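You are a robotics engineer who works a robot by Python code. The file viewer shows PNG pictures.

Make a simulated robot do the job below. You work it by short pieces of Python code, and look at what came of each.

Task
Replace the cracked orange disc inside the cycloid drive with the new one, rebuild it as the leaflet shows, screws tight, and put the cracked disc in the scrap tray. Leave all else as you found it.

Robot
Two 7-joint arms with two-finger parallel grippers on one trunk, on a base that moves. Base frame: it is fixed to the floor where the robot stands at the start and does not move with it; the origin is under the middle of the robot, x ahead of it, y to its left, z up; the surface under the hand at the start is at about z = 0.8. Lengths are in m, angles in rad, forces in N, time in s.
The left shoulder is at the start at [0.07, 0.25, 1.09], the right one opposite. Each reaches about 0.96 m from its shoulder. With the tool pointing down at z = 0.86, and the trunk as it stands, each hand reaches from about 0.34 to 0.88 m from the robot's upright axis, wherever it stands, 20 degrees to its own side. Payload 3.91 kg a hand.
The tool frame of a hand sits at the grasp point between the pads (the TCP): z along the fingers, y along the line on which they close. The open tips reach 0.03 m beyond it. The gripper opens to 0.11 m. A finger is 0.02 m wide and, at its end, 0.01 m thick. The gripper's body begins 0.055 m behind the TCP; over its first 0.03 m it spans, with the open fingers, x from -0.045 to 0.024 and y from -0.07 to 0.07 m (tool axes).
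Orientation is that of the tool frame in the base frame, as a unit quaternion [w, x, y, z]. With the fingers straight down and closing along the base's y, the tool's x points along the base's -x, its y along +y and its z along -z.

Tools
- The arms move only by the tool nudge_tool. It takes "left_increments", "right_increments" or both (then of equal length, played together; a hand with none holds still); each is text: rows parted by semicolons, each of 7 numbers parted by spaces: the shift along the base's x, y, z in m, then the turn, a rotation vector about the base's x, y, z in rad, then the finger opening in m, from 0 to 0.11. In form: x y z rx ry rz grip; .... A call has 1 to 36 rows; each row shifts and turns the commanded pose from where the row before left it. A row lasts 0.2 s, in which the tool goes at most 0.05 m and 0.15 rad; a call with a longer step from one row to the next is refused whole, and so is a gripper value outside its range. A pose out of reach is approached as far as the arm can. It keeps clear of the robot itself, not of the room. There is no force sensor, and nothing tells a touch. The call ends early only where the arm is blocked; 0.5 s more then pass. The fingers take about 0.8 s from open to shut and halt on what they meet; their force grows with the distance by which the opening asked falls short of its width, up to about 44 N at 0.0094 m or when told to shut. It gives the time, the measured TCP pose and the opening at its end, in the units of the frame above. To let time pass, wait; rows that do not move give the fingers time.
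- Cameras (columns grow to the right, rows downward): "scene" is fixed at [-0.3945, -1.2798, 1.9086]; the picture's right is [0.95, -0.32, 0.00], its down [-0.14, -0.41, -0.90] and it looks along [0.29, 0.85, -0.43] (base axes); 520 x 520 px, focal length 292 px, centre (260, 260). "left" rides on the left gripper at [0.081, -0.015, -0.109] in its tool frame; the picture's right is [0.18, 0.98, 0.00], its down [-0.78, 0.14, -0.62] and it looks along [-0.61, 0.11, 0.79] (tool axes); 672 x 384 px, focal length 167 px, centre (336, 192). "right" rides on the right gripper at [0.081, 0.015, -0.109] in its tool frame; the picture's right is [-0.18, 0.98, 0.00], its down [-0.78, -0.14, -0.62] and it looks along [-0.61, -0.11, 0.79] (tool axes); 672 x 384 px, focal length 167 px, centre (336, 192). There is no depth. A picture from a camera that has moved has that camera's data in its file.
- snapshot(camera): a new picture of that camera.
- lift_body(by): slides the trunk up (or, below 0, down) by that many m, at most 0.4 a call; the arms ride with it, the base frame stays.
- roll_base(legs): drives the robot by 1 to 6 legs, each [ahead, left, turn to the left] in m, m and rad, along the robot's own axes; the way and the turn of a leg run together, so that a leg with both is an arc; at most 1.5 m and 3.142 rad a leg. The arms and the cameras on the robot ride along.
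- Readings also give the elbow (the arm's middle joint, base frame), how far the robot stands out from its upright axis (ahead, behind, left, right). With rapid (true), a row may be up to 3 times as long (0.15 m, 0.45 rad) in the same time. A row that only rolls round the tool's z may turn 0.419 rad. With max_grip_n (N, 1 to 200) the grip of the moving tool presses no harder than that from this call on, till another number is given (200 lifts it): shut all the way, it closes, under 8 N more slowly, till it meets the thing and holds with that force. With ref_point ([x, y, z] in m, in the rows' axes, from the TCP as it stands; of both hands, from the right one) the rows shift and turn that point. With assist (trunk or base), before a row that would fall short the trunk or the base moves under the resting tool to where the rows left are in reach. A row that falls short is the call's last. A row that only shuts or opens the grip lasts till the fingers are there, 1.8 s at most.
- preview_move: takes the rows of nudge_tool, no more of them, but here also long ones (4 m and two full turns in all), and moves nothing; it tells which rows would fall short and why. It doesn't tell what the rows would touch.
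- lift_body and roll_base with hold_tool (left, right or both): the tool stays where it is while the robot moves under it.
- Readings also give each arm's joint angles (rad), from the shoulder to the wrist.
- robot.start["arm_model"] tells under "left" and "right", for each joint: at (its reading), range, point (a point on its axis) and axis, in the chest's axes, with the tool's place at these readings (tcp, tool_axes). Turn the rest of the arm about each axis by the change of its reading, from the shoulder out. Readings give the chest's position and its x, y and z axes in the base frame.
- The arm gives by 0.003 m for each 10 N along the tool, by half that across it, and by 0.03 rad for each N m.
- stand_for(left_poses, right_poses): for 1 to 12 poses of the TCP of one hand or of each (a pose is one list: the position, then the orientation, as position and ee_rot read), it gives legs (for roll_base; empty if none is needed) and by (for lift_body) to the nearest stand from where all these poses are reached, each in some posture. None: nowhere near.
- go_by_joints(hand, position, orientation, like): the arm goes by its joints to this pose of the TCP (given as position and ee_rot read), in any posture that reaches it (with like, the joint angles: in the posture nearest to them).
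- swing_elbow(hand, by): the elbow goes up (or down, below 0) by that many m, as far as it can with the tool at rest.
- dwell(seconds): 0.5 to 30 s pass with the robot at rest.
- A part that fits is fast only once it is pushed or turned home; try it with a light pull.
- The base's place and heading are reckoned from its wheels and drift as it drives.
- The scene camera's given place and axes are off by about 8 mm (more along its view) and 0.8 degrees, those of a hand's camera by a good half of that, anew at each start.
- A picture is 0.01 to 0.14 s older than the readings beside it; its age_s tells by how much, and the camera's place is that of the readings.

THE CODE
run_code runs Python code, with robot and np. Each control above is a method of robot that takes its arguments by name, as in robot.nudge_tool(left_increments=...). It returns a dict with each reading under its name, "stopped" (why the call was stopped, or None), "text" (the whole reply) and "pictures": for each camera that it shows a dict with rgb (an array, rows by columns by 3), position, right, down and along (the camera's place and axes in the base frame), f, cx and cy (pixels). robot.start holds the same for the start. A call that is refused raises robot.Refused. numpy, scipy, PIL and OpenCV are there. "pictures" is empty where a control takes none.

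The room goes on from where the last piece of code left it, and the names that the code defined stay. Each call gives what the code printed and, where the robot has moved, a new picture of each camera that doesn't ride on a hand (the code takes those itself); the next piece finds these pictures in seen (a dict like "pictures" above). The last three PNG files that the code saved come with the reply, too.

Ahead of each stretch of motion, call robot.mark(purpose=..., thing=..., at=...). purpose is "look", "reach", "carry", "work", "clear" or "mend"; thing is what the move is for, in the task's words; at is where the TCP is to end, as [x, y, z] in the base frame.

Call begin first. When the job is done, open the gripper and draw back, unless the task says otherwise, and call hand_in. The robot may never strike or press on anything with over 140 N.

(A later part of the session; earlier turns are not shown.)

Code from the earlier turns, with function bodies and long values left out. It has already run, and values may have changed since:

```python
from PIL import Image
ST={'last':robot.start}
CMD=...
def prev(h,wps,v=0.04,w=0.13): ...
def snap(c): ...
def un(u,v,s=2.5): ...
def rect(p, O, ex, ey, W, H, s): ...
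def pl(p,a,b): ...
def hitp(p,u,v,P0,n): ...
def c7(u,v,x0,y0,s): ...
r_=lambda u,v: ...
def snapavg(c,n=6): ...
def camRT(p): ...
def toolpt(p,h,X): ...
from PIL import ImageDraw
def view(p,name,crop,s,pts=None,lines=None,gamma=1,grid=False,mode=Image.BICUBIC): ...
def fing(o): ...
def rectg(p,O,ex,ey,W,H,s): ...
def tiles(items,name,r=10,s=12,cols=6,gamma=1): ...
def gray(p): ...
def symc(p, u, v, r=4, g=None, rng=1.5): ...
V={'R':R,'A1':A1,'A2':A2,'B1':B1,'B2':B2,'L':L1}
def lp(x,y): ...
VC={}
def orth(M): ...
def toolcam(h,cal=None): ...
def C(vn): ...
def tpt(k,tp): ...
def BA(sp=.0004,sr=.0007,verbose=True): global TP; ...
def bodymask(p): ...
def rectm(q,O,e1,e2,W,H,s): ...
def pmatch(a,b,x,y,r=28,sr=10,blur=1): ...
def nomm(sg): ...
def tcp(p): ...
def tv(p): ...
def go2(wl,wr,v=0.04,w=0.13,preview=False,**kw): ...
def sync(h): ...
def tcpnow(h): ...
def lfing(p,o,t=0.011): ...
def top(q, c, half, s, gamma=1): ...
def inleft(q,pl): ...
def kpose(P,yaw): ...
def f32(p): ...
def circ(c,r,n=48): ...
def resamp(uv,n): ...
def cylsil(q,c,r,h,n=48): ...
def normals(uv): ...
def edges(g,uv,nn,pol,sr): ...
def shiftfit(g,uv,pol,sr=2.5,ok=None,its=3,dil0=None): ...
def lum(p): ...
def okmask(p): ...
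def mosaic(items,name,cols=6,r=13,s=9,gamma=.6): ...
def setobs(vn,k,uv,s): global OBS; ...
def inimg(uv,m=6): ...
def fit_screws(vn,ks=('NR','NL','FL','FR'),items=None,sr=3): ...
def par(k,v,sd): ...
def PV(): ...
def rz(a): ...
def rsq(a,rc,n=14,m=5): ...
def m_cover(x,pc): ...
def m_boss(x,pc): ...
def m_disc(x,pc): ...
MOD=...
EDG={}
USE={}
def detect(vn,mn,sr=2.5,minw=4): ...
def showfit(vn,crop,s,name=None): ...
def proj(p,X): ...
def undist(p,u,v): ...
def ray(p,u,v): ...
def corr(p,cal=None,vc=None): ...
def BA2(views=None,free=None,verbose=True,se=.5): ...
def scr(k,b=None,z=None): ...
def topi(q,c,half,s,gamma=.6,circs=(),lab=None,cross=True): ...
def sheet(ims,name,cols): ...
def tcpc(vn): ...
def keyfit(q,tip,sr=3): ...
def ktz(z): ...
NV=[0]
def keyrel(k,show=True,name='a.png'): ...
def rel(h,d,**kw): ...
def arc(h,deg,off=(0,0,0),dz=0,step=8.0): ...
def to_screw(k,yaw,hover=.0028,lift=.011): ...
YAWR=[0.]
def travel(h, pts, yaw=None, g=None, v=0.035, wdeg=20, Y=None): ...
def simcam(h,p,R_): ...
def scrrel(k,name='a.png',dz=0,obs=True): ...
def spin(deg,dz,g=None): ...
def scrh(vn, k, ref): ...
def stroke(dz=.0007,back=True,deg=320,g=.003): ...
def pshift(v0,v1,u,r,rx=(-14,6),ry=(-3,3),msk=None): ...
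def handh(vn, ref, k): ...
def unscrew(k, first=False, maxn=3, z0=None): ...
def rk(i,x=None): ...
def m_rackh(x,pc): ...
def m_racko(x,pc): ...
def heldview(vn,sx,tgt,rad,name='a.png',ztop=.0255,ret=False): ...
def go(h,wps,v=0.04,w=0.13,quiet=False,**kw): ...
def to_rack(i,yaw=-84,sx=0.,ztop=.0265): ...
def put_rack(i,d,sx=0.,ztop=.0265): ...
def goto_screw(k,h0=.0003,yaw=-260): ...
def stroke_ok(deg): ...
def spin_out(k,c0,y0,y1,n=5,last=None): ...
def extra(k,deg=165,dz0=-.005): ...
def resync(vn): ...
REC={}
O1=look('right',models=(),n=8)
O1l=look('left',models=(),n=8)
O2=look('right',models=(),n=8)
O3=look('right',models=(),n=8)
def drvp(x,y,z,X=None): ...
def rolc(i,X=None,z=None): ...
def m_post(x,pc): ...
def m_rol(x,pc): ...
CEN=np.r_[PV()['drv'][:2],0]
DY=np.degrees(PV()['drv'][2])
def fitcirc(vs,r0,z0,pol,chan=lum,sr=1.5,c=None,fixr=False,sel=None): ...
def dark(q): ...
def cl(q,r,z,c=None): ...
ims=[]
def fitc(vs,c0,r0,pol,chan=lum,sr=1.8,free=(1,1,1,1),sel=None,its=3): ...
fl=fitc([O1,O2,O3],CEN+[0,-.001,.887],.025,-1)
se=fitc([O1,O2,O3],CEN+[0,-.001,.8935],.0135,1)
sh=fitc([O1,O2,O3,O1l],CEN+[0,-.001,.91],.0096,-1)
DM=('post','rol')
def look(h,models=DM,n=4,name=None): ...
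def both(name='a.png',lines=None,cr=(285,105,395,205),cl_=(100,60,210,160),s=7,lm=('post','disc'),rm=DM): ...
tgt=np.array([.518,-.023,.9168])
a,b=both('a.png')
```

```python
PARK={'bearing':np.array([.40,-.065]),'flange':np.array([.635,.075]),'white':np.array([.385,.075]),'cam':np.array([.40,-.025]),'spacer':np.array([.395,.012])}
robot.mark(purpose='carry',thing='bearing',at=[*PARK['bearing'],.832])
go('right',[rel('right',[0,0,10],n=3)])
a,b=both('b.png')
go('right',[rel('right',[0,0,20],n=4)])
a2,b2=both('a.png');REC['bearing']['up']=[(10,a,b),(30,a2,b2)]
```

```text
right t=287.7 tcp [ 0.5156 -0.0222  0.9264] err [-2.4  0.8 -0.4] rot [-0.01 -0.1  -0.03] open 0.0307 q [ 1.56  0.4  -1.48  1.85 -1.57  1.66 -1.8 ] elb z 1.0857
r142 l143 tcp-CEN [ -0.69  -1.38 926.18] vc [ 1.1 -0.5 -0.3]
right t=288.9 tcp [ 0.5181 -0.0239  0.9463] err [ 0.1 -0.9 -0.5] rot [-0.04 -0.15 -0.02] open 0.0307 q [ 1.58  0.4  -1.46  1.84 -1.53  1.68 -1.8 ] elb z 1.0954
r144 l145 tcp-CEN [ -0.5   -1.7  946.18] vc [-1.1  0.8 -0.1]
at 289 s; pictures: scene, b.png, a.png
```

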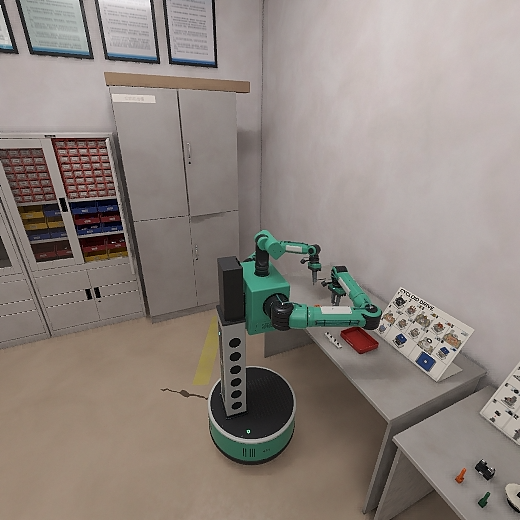

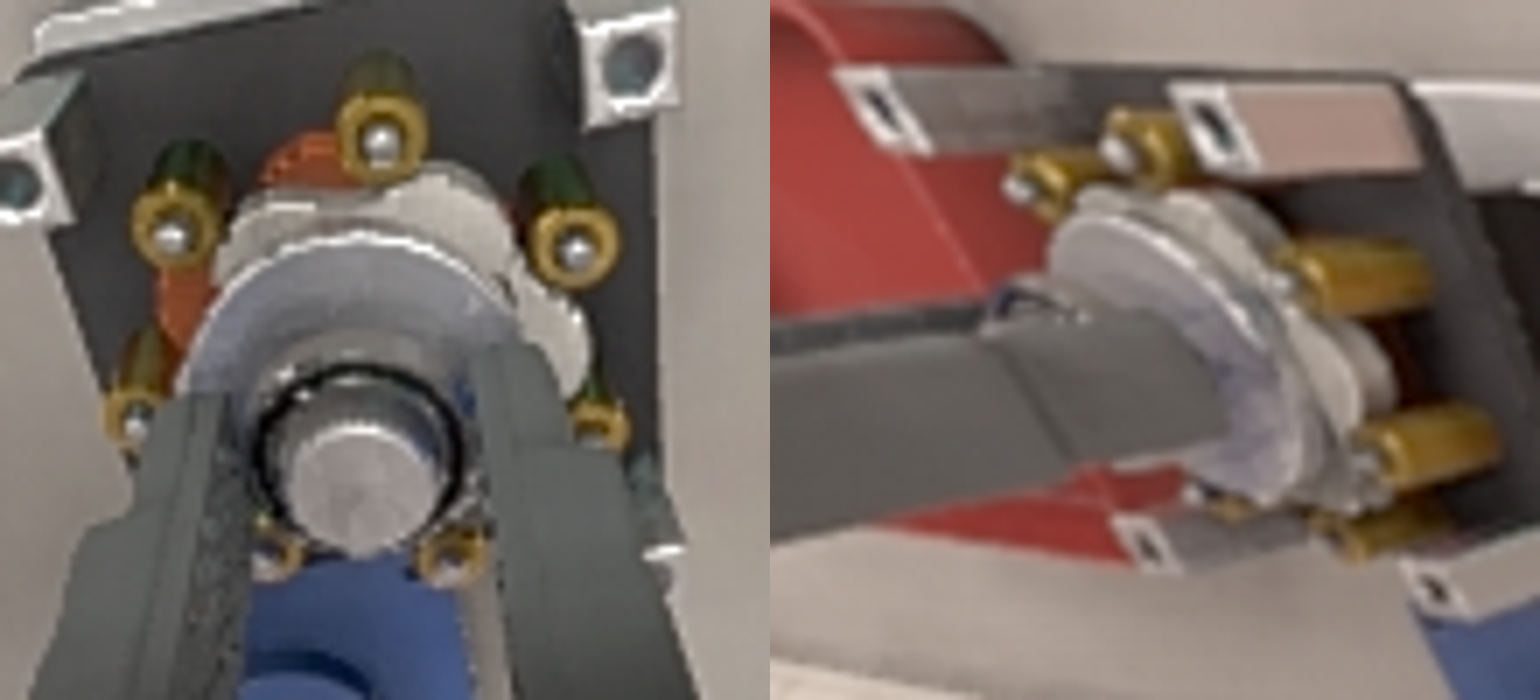

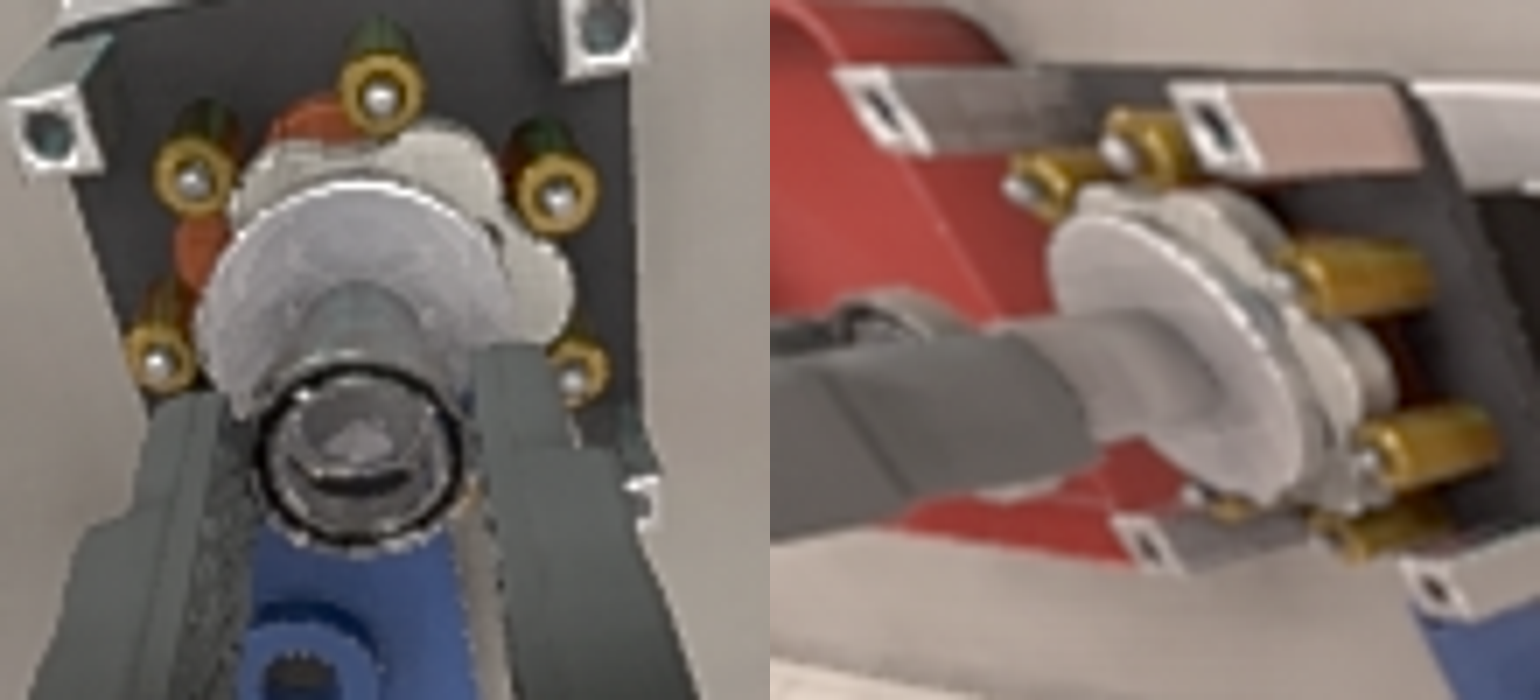

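```python
PARK={'bearing':np.array([.40,-.075]),'flange':np.array([.63,.075]),'white':np.array([.38,.11]),'cam':np.array([.40,-.02]),'spacer':np.array([.395,.03])}
TABLE=.8013
def zmeas():
    return .5*(ST['right'][0][2]+ST['move']['right_position'][2])
def setdown(name,ztool,gopen,yaw=None,hi=None,xy=None,wdeg=13):
    xy=PARK[name] if xy is None else xy;p0=CMD['right']['p'];zt=TABLE+ztool;hi=hi or p0[2]
    robot.mark(purpose='carry',thing=NAMES[name],at=[*xy,zt])
    wp=travel('right',[np.r_[p0[:2]*.15+xy*.85,hi],np.r_[xy,hi-.03],np.r_[xy,zt+.03]],yaw=yaw,v=.035,wdeg=wdeg)+[dict(p=np.r_[xy,zt+.005],n=2)]
    go('right',wp,rapid=True)
    go('right',[rel('right',[0,0,(zt-.0006-zmeas())*1e3],n=2),dict(n=1)])
    a=look('right',());REC[name]['park']=dict(v=a,cmd=CMD['right']['p'].copy(),yaw=YAWR[0])
    robot.mark(purpose='clear',thing=NAMES[name],at=[*xy,zt+.03])
    go('right',[dict(g=gopen,n=1)],quiet=True)
    b=look('right',());REC[name]['park']['open']=b
    sheet([np.array(view(V[v],None,(290,115,390,205),7,gamma=.8)) for v in(a,b)],'c.png',2)
    CMD['right']['p']=.5*(ST['right'][0]+np.array(ST['move']['right_position']))
NAMES={'bearing':'bearing','flange':'output flange','white':'white disc','cam':'upper cam','spacer':'spacer','old':'cracked orange disc','new':'new orange disc','cover':'blue cover'}
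def backto(tgt,g,yaw=None,hi=.945,wdeg=13,last=.012):
    p0=CMD['right']['p'];up=p0+[0,0,.025]
    CMD['right']['p']=up
    wp=[dict(p=up,n=1)]+travel('right',[np.r_[p0[:2],hi-.035],np.r_[p0[:2]*.8+tgt[:2]*.2,hi],np.r_[tgt[:2],hi+.003],tgt+[0,0,last]],yaw=yaw,g=g,v=.035,wdeg=wdeg)+[dict(p=tgt,n=1),dict(n=1)]
    CMD['right']['p']=p0;go('right',wp,rapid=True)
resync(a2)
setdown('bearing',.0307,.042)
robot.mark(purpose='reach',thing='output flange',at=list(CEN+[0,0,.922]))
backto(CEN+[0,-.001,.935],.032,hi=.955,last=.008)
a,b=both()
fl=fitc([a],CEN+[0,-.001,.8851],.0243,-1,free=(1,1,0,0));sh=fitc([a],CEN+[0,-.001,.9089],.0097,-1,free=(1,1,0,0));print((fl[:2]-CEN[:2])*1e3,(sh[:2]-CEN[:2])*1e3)
```

```text
right t=291.0 tcp [ 0.4    -0.0759  0.8369] err [ 0.  -0.9 -0.1] rot [-0.03 -0.06  0.05] open 0.0307 q [ 1.4   0.56 -1.6   2.23 -1.77  1.57 -1.57] elb z 1.0356
right t=291.7 tcp [ 0.3998 -0.0751  0.8319] err [-0.2 -0.1  0.2] rot [-0.13 -0.04 -0.02] open 0.0307 q [ 1.39  0.56 -1.6   2.23 -1.78  1.56 -1.57] elb z 1.0314
right t=294.6 tcp [ 0.52   -0.0214  0.934 ] err [ 2.6  1.  -1. ] rot [-0.15 -0.01  0.  ] open 0.0317 q [ 1.55  0.39 -1.47  1.84 -1.57  1.67 -1.8 ] elb z 1.0877
r148 l149 tcp-CEN [  1.83  -0.01 934.47] vc [-0.7 -0.   0.4]
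[-0.3732 -1.7802] [ 0.4777 -1.7255]
at 295 s; pictures: scene, c.png, a.png
```

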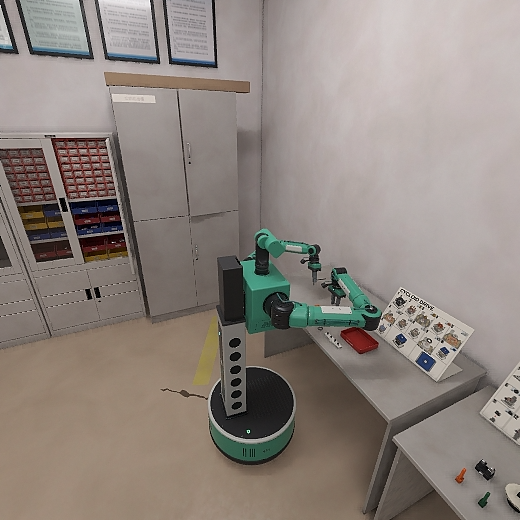

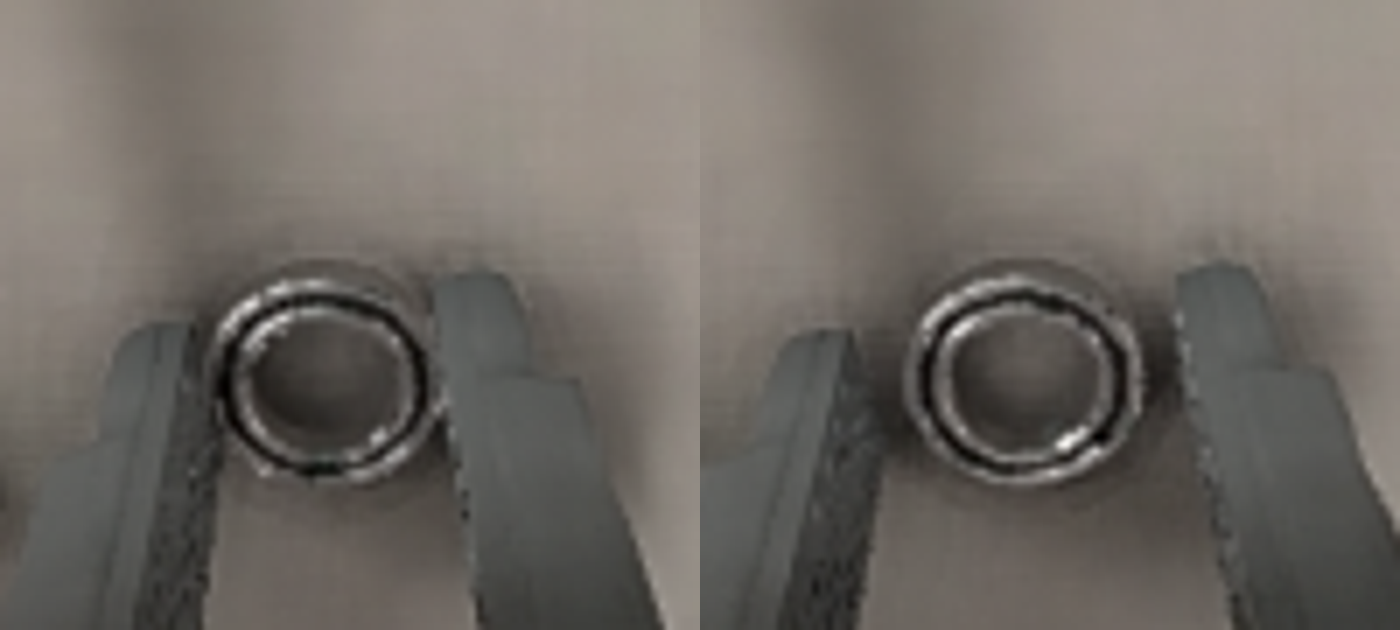

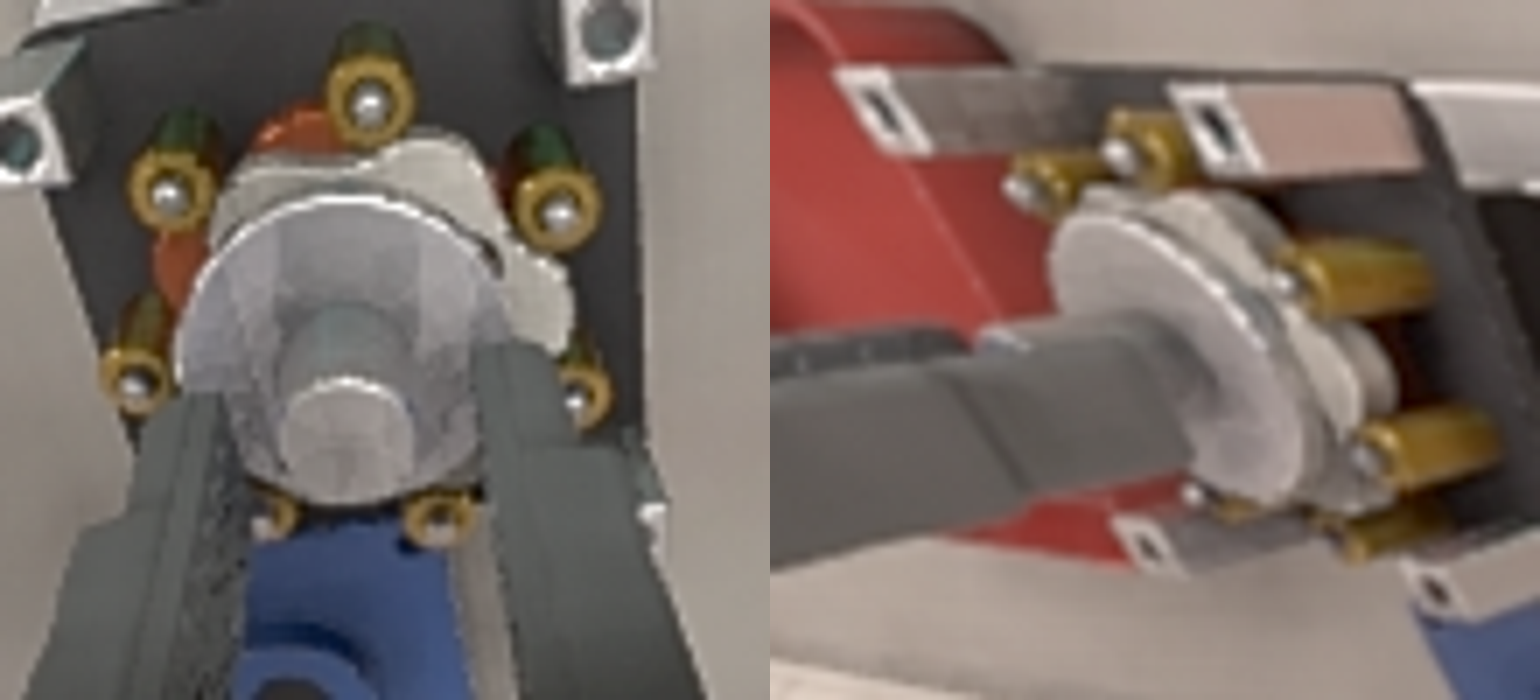

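```python
resync(a)
go('right',[dict(p=CEN+[0,-.0012,.9195],n=3),dict(g=.013,n=1),dict(n=2)])
a,b=both('c.png');REC['flange']=dict(seat=(a,b),cmd=CMD['right']['p'].copy(),yaw=YAWR[0])
robot.mark(purpose='carry',thing='output flange',at=[*PARK['flange'],.86])
go('right',[rel('right',[0,0,12],n=3)])
a1,b1=both('b.png')
go('right',[rel('right',[0,0,16],n=3)])
a2,b2=both('a.png');REC['flange']['up']=[(12,a1,b1),(28,a2,b2)]
```

```text
right t=296.4 tcp [ 0.517  -0.0215  0.9202] err [-0.4  1.1  0.7] rot [-0.26  0.15 -0.07] open 0.0188 q [ 1.54  0.4  -1.47  1.84 -1.58  1.66 -1.8 ] elb z 1.0775
r150 l151 tcp-CEN [ -0.29  -0.96 919.96] vc [ 0.2 -0.9 -0.3]
right t=297.3 tcp [ 0.517  -0.0219  0.9325] err [-0.4  0.7  1. ] rot [-0.04  0.1   0.  ] open 0.0188 q [ 1.56  0.4  -1.46  1.84 -1.56  1.68 -1.8 ] elb z 1.0859
r152 l153 tcp-CEN [ -0.32  -0.95 932.12] vc [ 0.1 -0.5 -0.3]
right t=298.2 tcp [ 0.5169 -0.0208  0.9471] err [-0.5  1.7 -0.4] rot [-0.2   0.09 -0.05] open 0.0188 q [ 1.58  0.39 -1.44  1.84 -1.53  1.7  -1.8 ] elb z 1.0912
r154 l155 tcp-CEN [ -0.14  -0.02 947.09] vc [ 0.4 -0.6 -0. ]
at 298 s; pictures: scene, c.png, b.png, a.png
```

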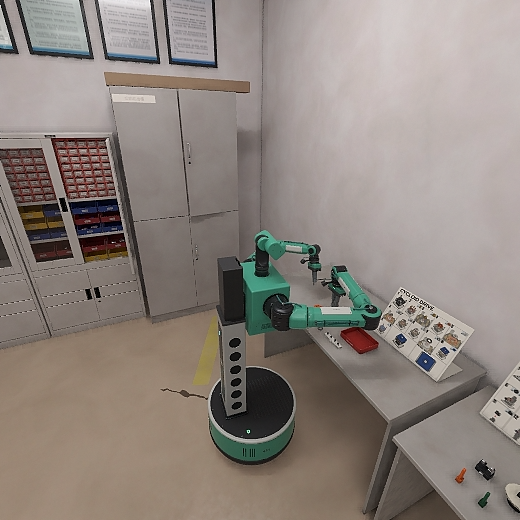

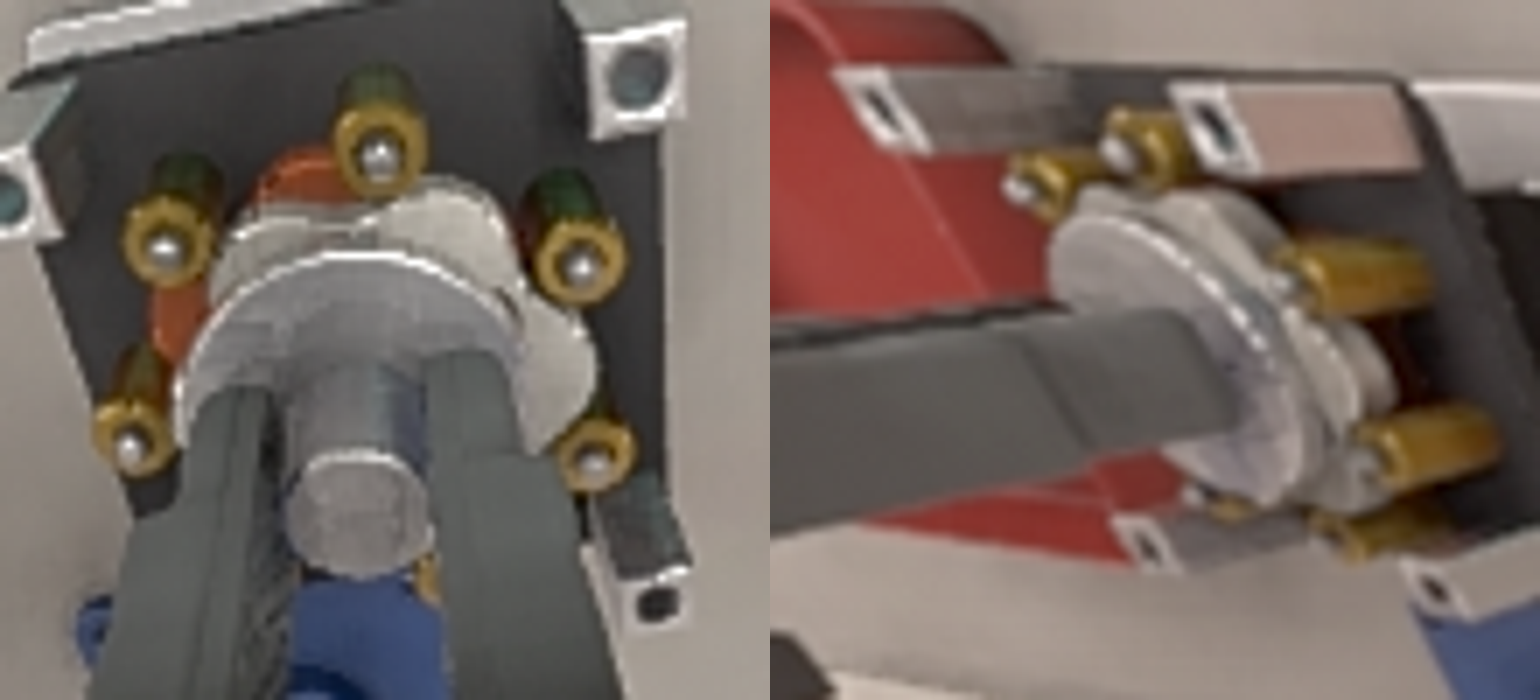

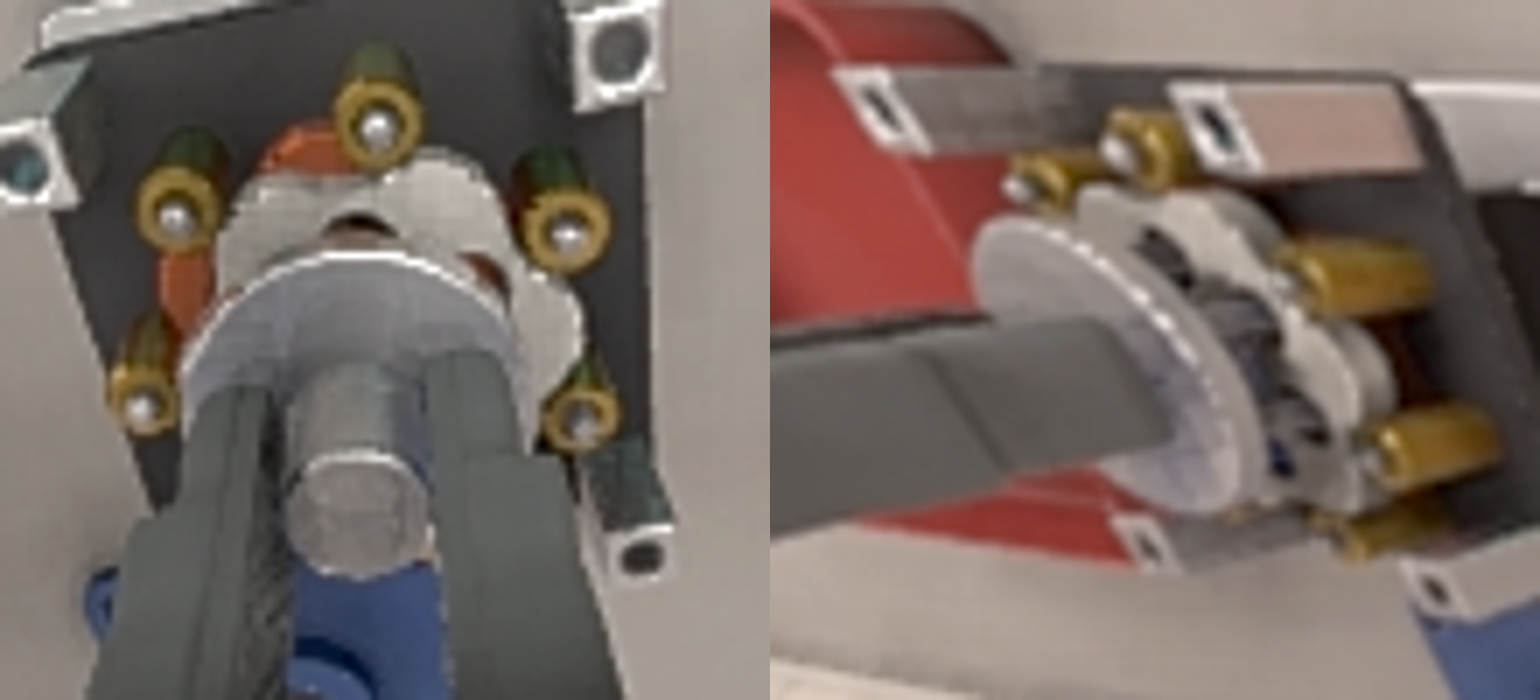

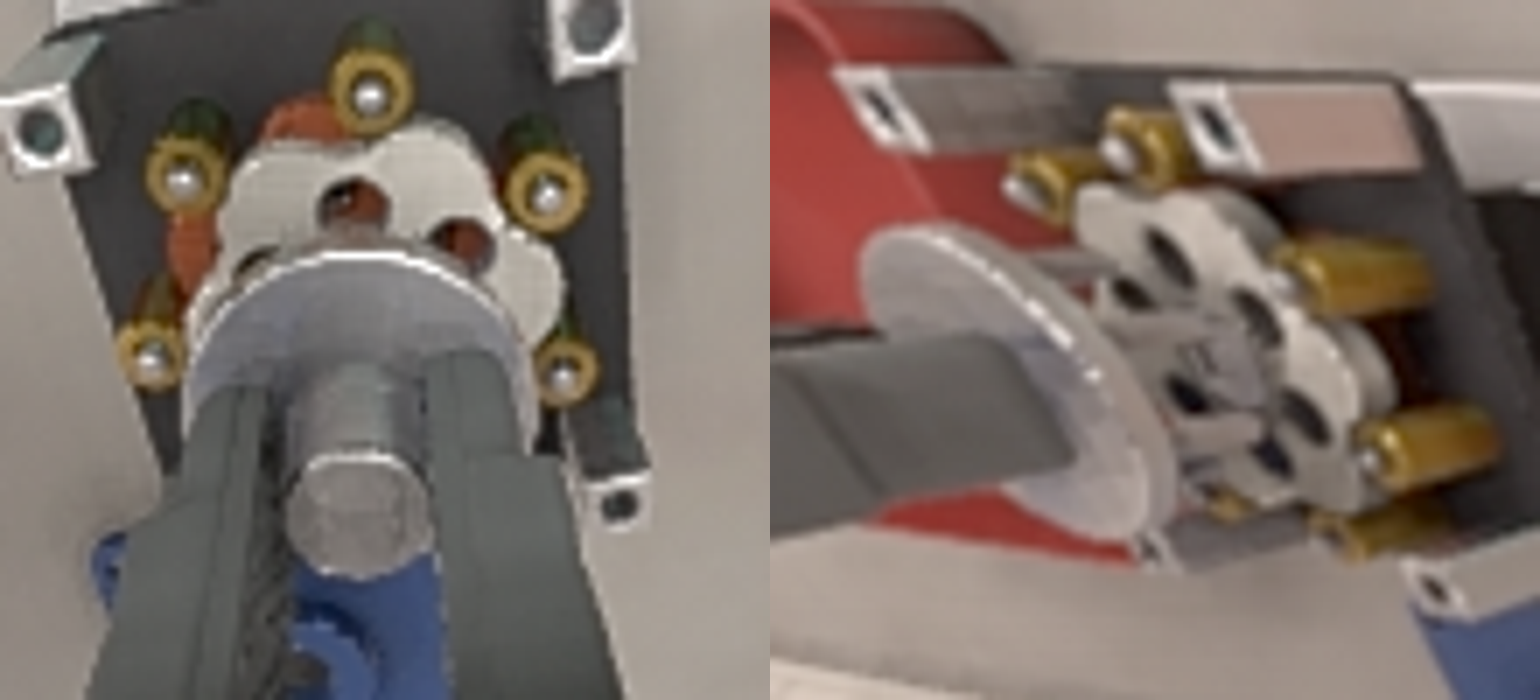

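```python
go('right',[rel('right',[0,0,17],n=2)])
a3,b3=both('b.png',cl_=(70,60,180,160));REC['flange']['up'].append((45,a3,b3))
def pinlines(q,t,L,rp=.003,a0=0):
    out=[]
    for k in range(6):
        c=t+rz(np.radians(DY+a0+60*k))@[.0175,0,0];c[2]=t[2]-(.92-.8851)-.004
        out.append(cylsil(q,c,rp,L))
    return out
t=tcpc(a3)[0]+[0,-.0005,0];q=C(b3)
sheet([np.array(view(q,None,(95,80,165,150),11,gamma=.9,lines=l)) for l in(None,pinlines(q,t,.018)+[cl(q,.0243,t[2]-.0349,t)])],'a.png',2)
```

```text
right t=299.1 tcp [ 0.5167 -0.021   0.9641] err [-0.7  1.6 -0.4] rot [-0.03  0.09  0.05] open 0.0188 q [ 1.6   0.39 -1.42  1.83 -1.51  1.72 -1.8 ] elb z 1.1001
r156 l157 tcp-CEN [ -0.    -0.94 963.42] vc [ 0.7 -1.3 -0.7]
at 299 s; pictures: scene, b.png, a.png
```

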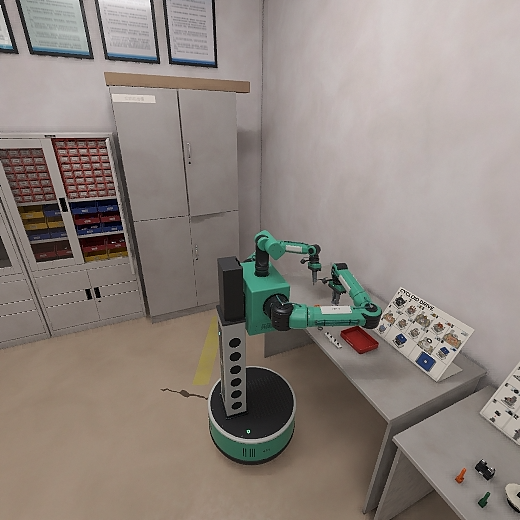

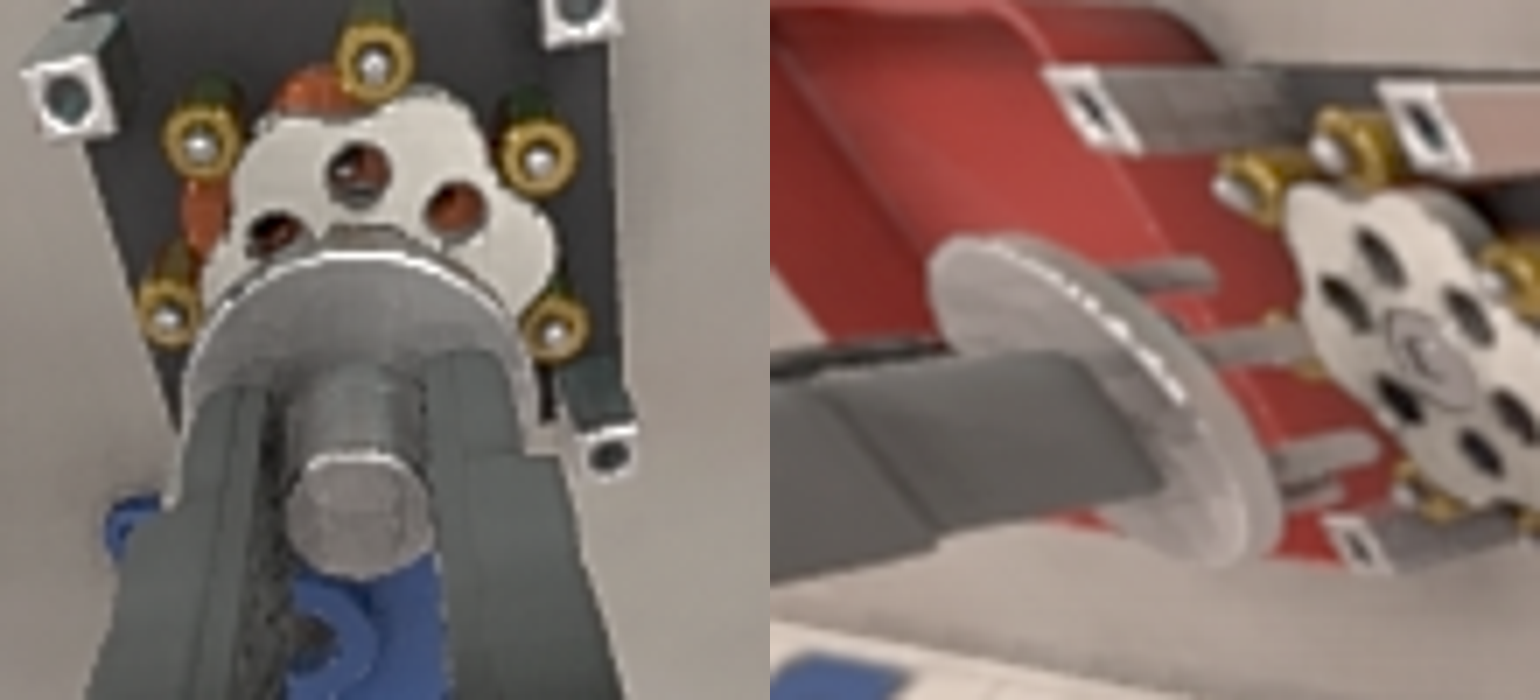

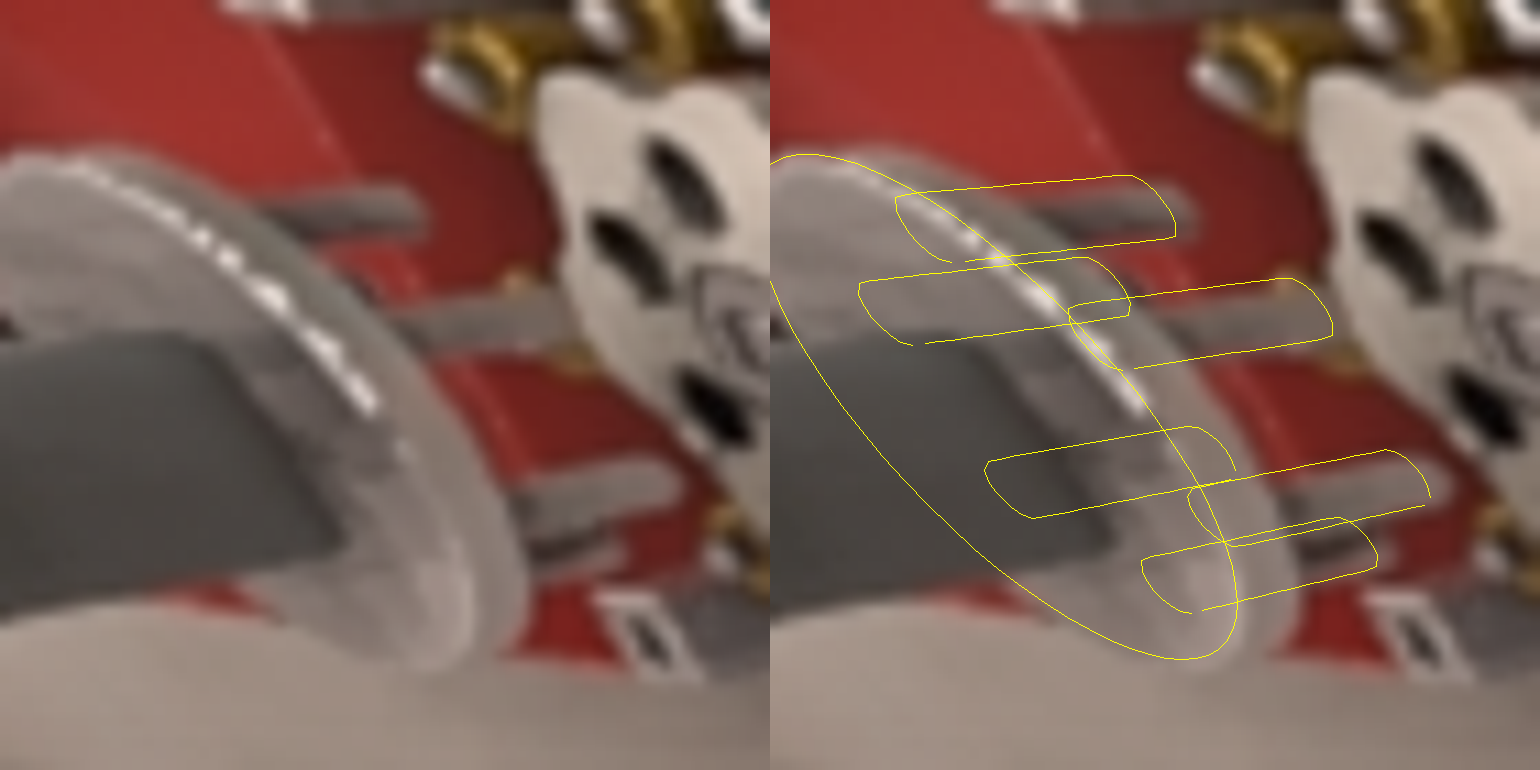

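```python
resync(a3)
setdown('flange',.0586,.032)
p0=CMD['right']['p']
robot.mark(purpose='reach',thing='white disc',at=list(CEN+[0,0,.905]))
go('right',[rel('right',[0,0,30],n=1),dict(p=[.61,.045,.935],n=2),dict(p=[.568,-.025,.93],n=3,g=.05)])
O4=look('right',n=8);O4l=look('left',('post','disc'),n=8)
Image.fromarray(top(C(O4),CEN+[0,0,.879],.05,11000,.8)).save('a.png')
view(V[O4l],'b.png',(110,65,215,155),11,gamma=.7)
```

```text
right t=301.1 tcp [0.6301 0.0749 0.8657] err [ 0.1 -0.1  0.8] rot [-0.17 -0.02  0.01] open 0.0188 q [ 1.49  0.08 -1.53  1.28 -1.66  1.58 -2.05] elb z 1.0556
right t=301.8 tcp [0.6289 0.0762 0.8597] err [-1.1  1.2  1. ] rot [-0.13 -0.05 -0.08] open 0.0188 q [ 1.49  0.08 -1.54  1.27 -1.66  1.57 -2.05] elb z 1.0571
right t=304.1 tcp [ 0.5688 -0.0256  0.9282] err [ 0.8 -0.6 -1.8] rot [ 0.   -0.09  0.  ] open 0.0497 q [ 1.56  0.38 -1.47  1.69 -1.58  1.67 -1.93] elb z 1.087
at 304 s; pictures: scene, c.png, a.png, b.png
```

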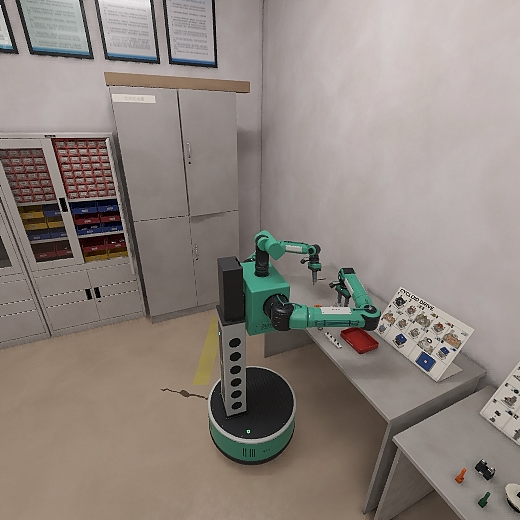

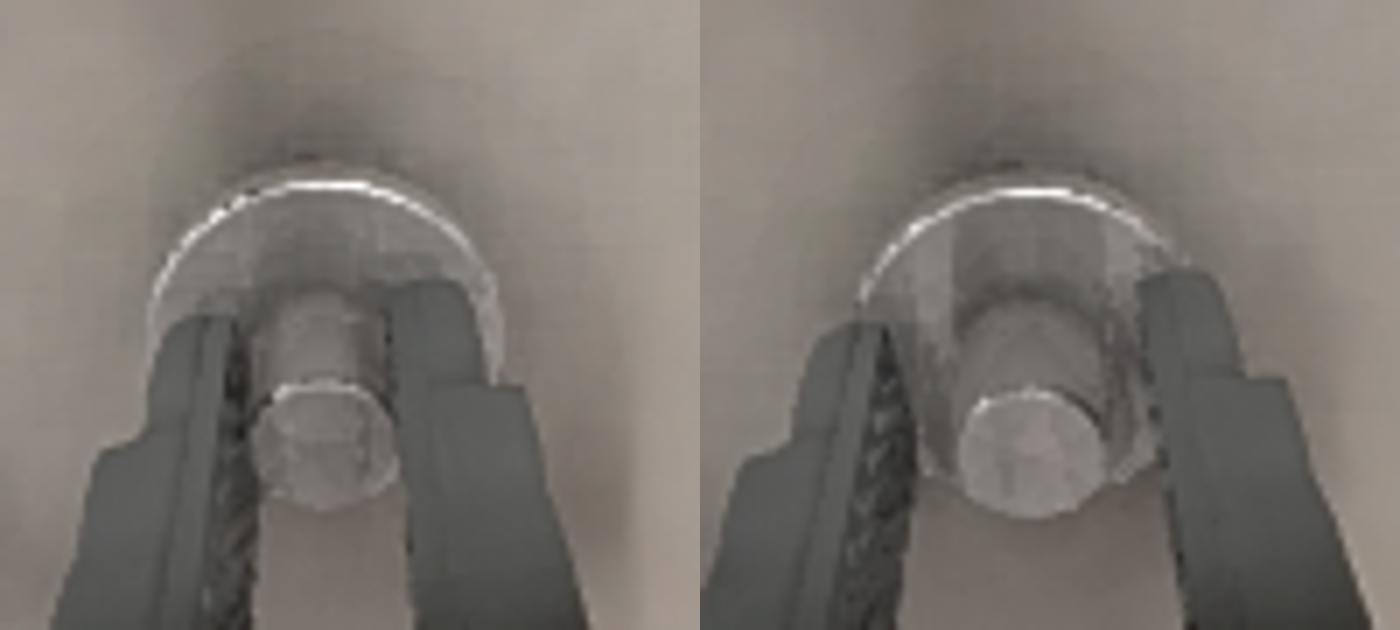

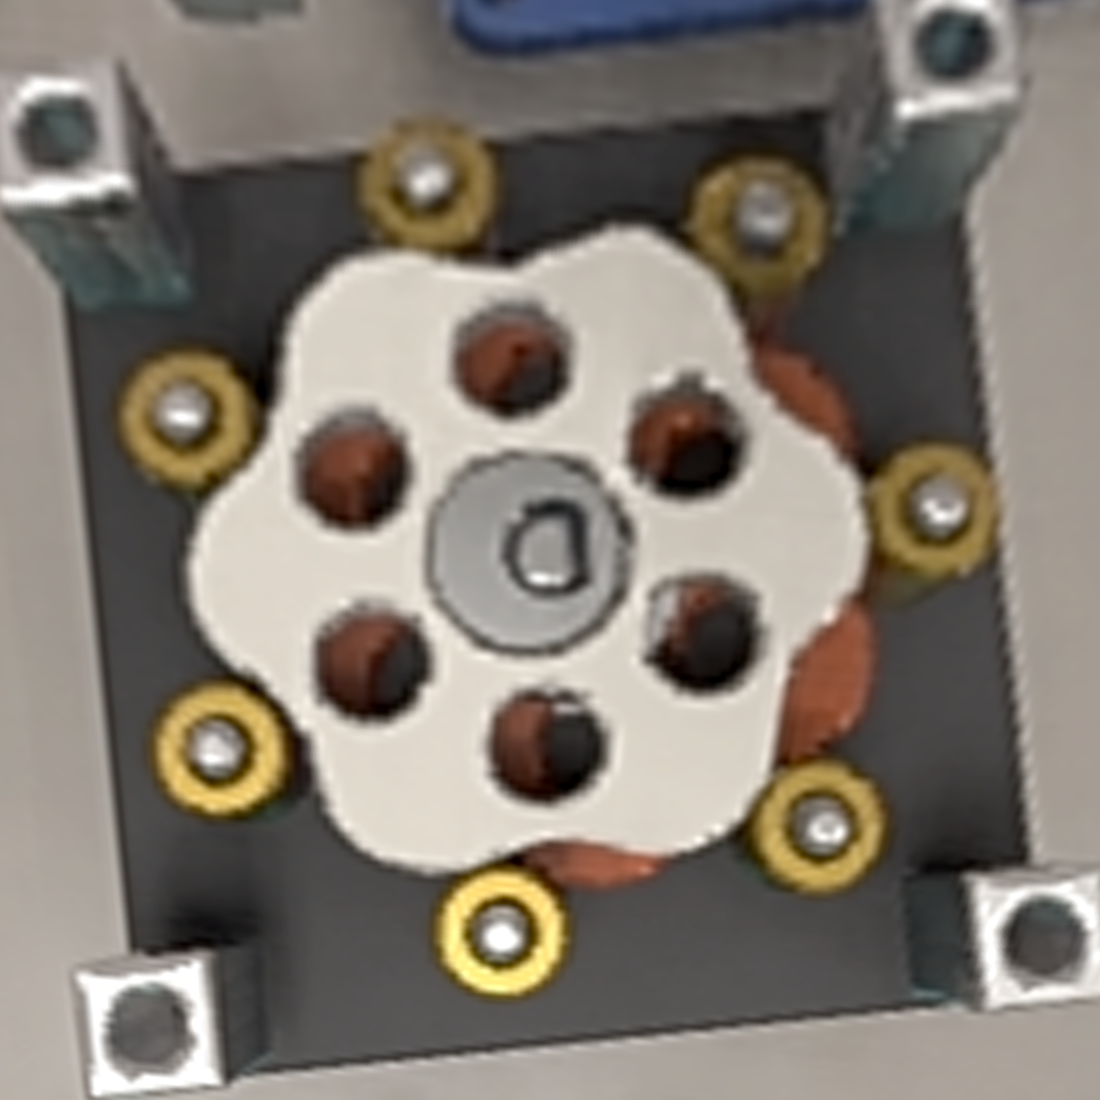

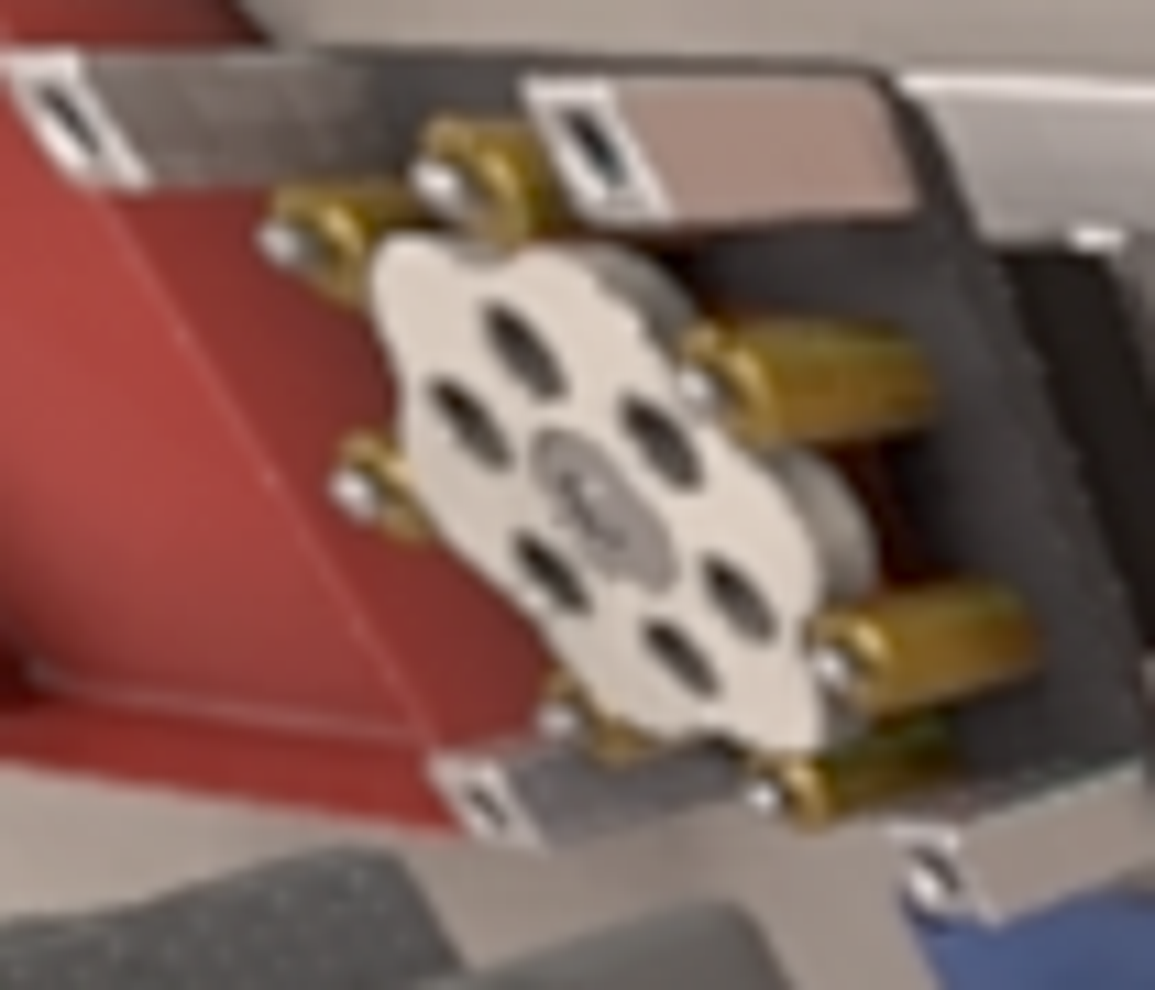

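```python
def cyc(e,rr,Rp=.035,n=120):
    t=np.arange(n)*2*np.pi/n
    P_=np.c_[Rp*np.cos(t)+e*np.cos(7*t),Rp*np.sin(t)+e*np.sin(7*t),0*t]   # a lobe at angle 0
    d=np.c_[-Rp*np.sin(t)-7*e*np.sin(7*t),Rp*np.cos(t)+7*e*np.cos(7*t),0*t];nn=np.c_[d[:,1],-d[:,0],0*t];nn/=np.linalg.norm(nn,axis=1)[:,None]
    return P_-rr*nn,nn
par('wd',[CEN[0],CEN[1]+.002,np.radians(DY+30),.879],[.005,.005,.3,.004]);par('prof',[.002,.0061,.0175,.0053],[.001,.001,.001,.001])
def discpts(x,key,hole0):
    cx,cy,a,z=x[key];e,rr,Rh,rh=x['prof'];p,nn=cyc(e,rr,n=72);u=circ([0,0,0],1,12)
    p=np.vstack([p]+[rz(hole0+k*np.pi/3)@[Rh,0,0]+u*rh for k in range(6)]);nn=np.vstack([nn]+[-u]*6)
    M=rz(a);return p@M.T+[cx,cy,z],nn@M.T
def m_wd(x,pc):
    p,nn=discpts(x,'wd',np.pi/6);return p,nn,np.ones(len(p),bool)
MOD['wd']=(m_wd,lambda a:a[...,2]*1.0,-1,None)
vs=[O4,O4l]
for v in vs: USE[v].append('wd')
for sr in(3,2,1.5):
    for v in vs: detect(v,'wd',sr,minw=8)
    BA2(views=vs,free=['wd','prof'],verbose=2 if sr==1.5 else False)
x=PV();print('wd in drive frame',rz(-x['drv'][2])@(np.r_[x['wd'][:2],0]-CEN)*1e3,np.degrees(x['wd'][2])-DY)
sheet([showfit(O4,(270,0,420,160),5),showfit(O4l,(110,65,215,155),7)],'a.png',2)
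def topo(v,c,half,s,polys,gamma=.8):
    im=Image.fromarray(top(C(v) if isinstance(v,str) else v,c,half,s,gamma));d=ImageDraw.Draw(im);m=half*s
    for P_ in polys:
        xy=[(m-(p[1]-c[1])*s,m-(p[0]-c[0])*s) for p in P_];d.line(xy+xy[:1],fill='lime')
    return np.array(im)
dx=x['disc'];pp=cyc(*x['prof'][:2])[0]@rz(dx[2]).T+[dx[0],dx[1],dx[3]]
Image.fromarray(topo('F1',[dx[0],dx[1],dx[3]],.036,10000,[pp])).save('b.png')
```

```text
cost 112.55717911196966 628
vr160 [ 0.04 -0.5   1.31 -0.07 -0.03  0.2 ] 
vl161 [-1.15 -1.86  0.78 -0.53  0.33 -0.56] 
wd [517.21 -19.43 611.17 879.39] [0.07 0.07 2.87 0.14]
prof [ 2.44  6.54 17.53  5.36] [0.07 0.06 0.07 0.05]
{'r160:post': (50, 0.35), 'r160:rol': (126, 0.34), 'l161:post': (52, 0.71), 'l161:disc': (96, 0.31), 'r160:wd': (143, 0.4), 'l161:wd': (141, 0.59)}
wd in drive frame [-0.0576  1.9776  0.    ] 29.24748757678447
at 304 s; pictures: a.png, b.png
```

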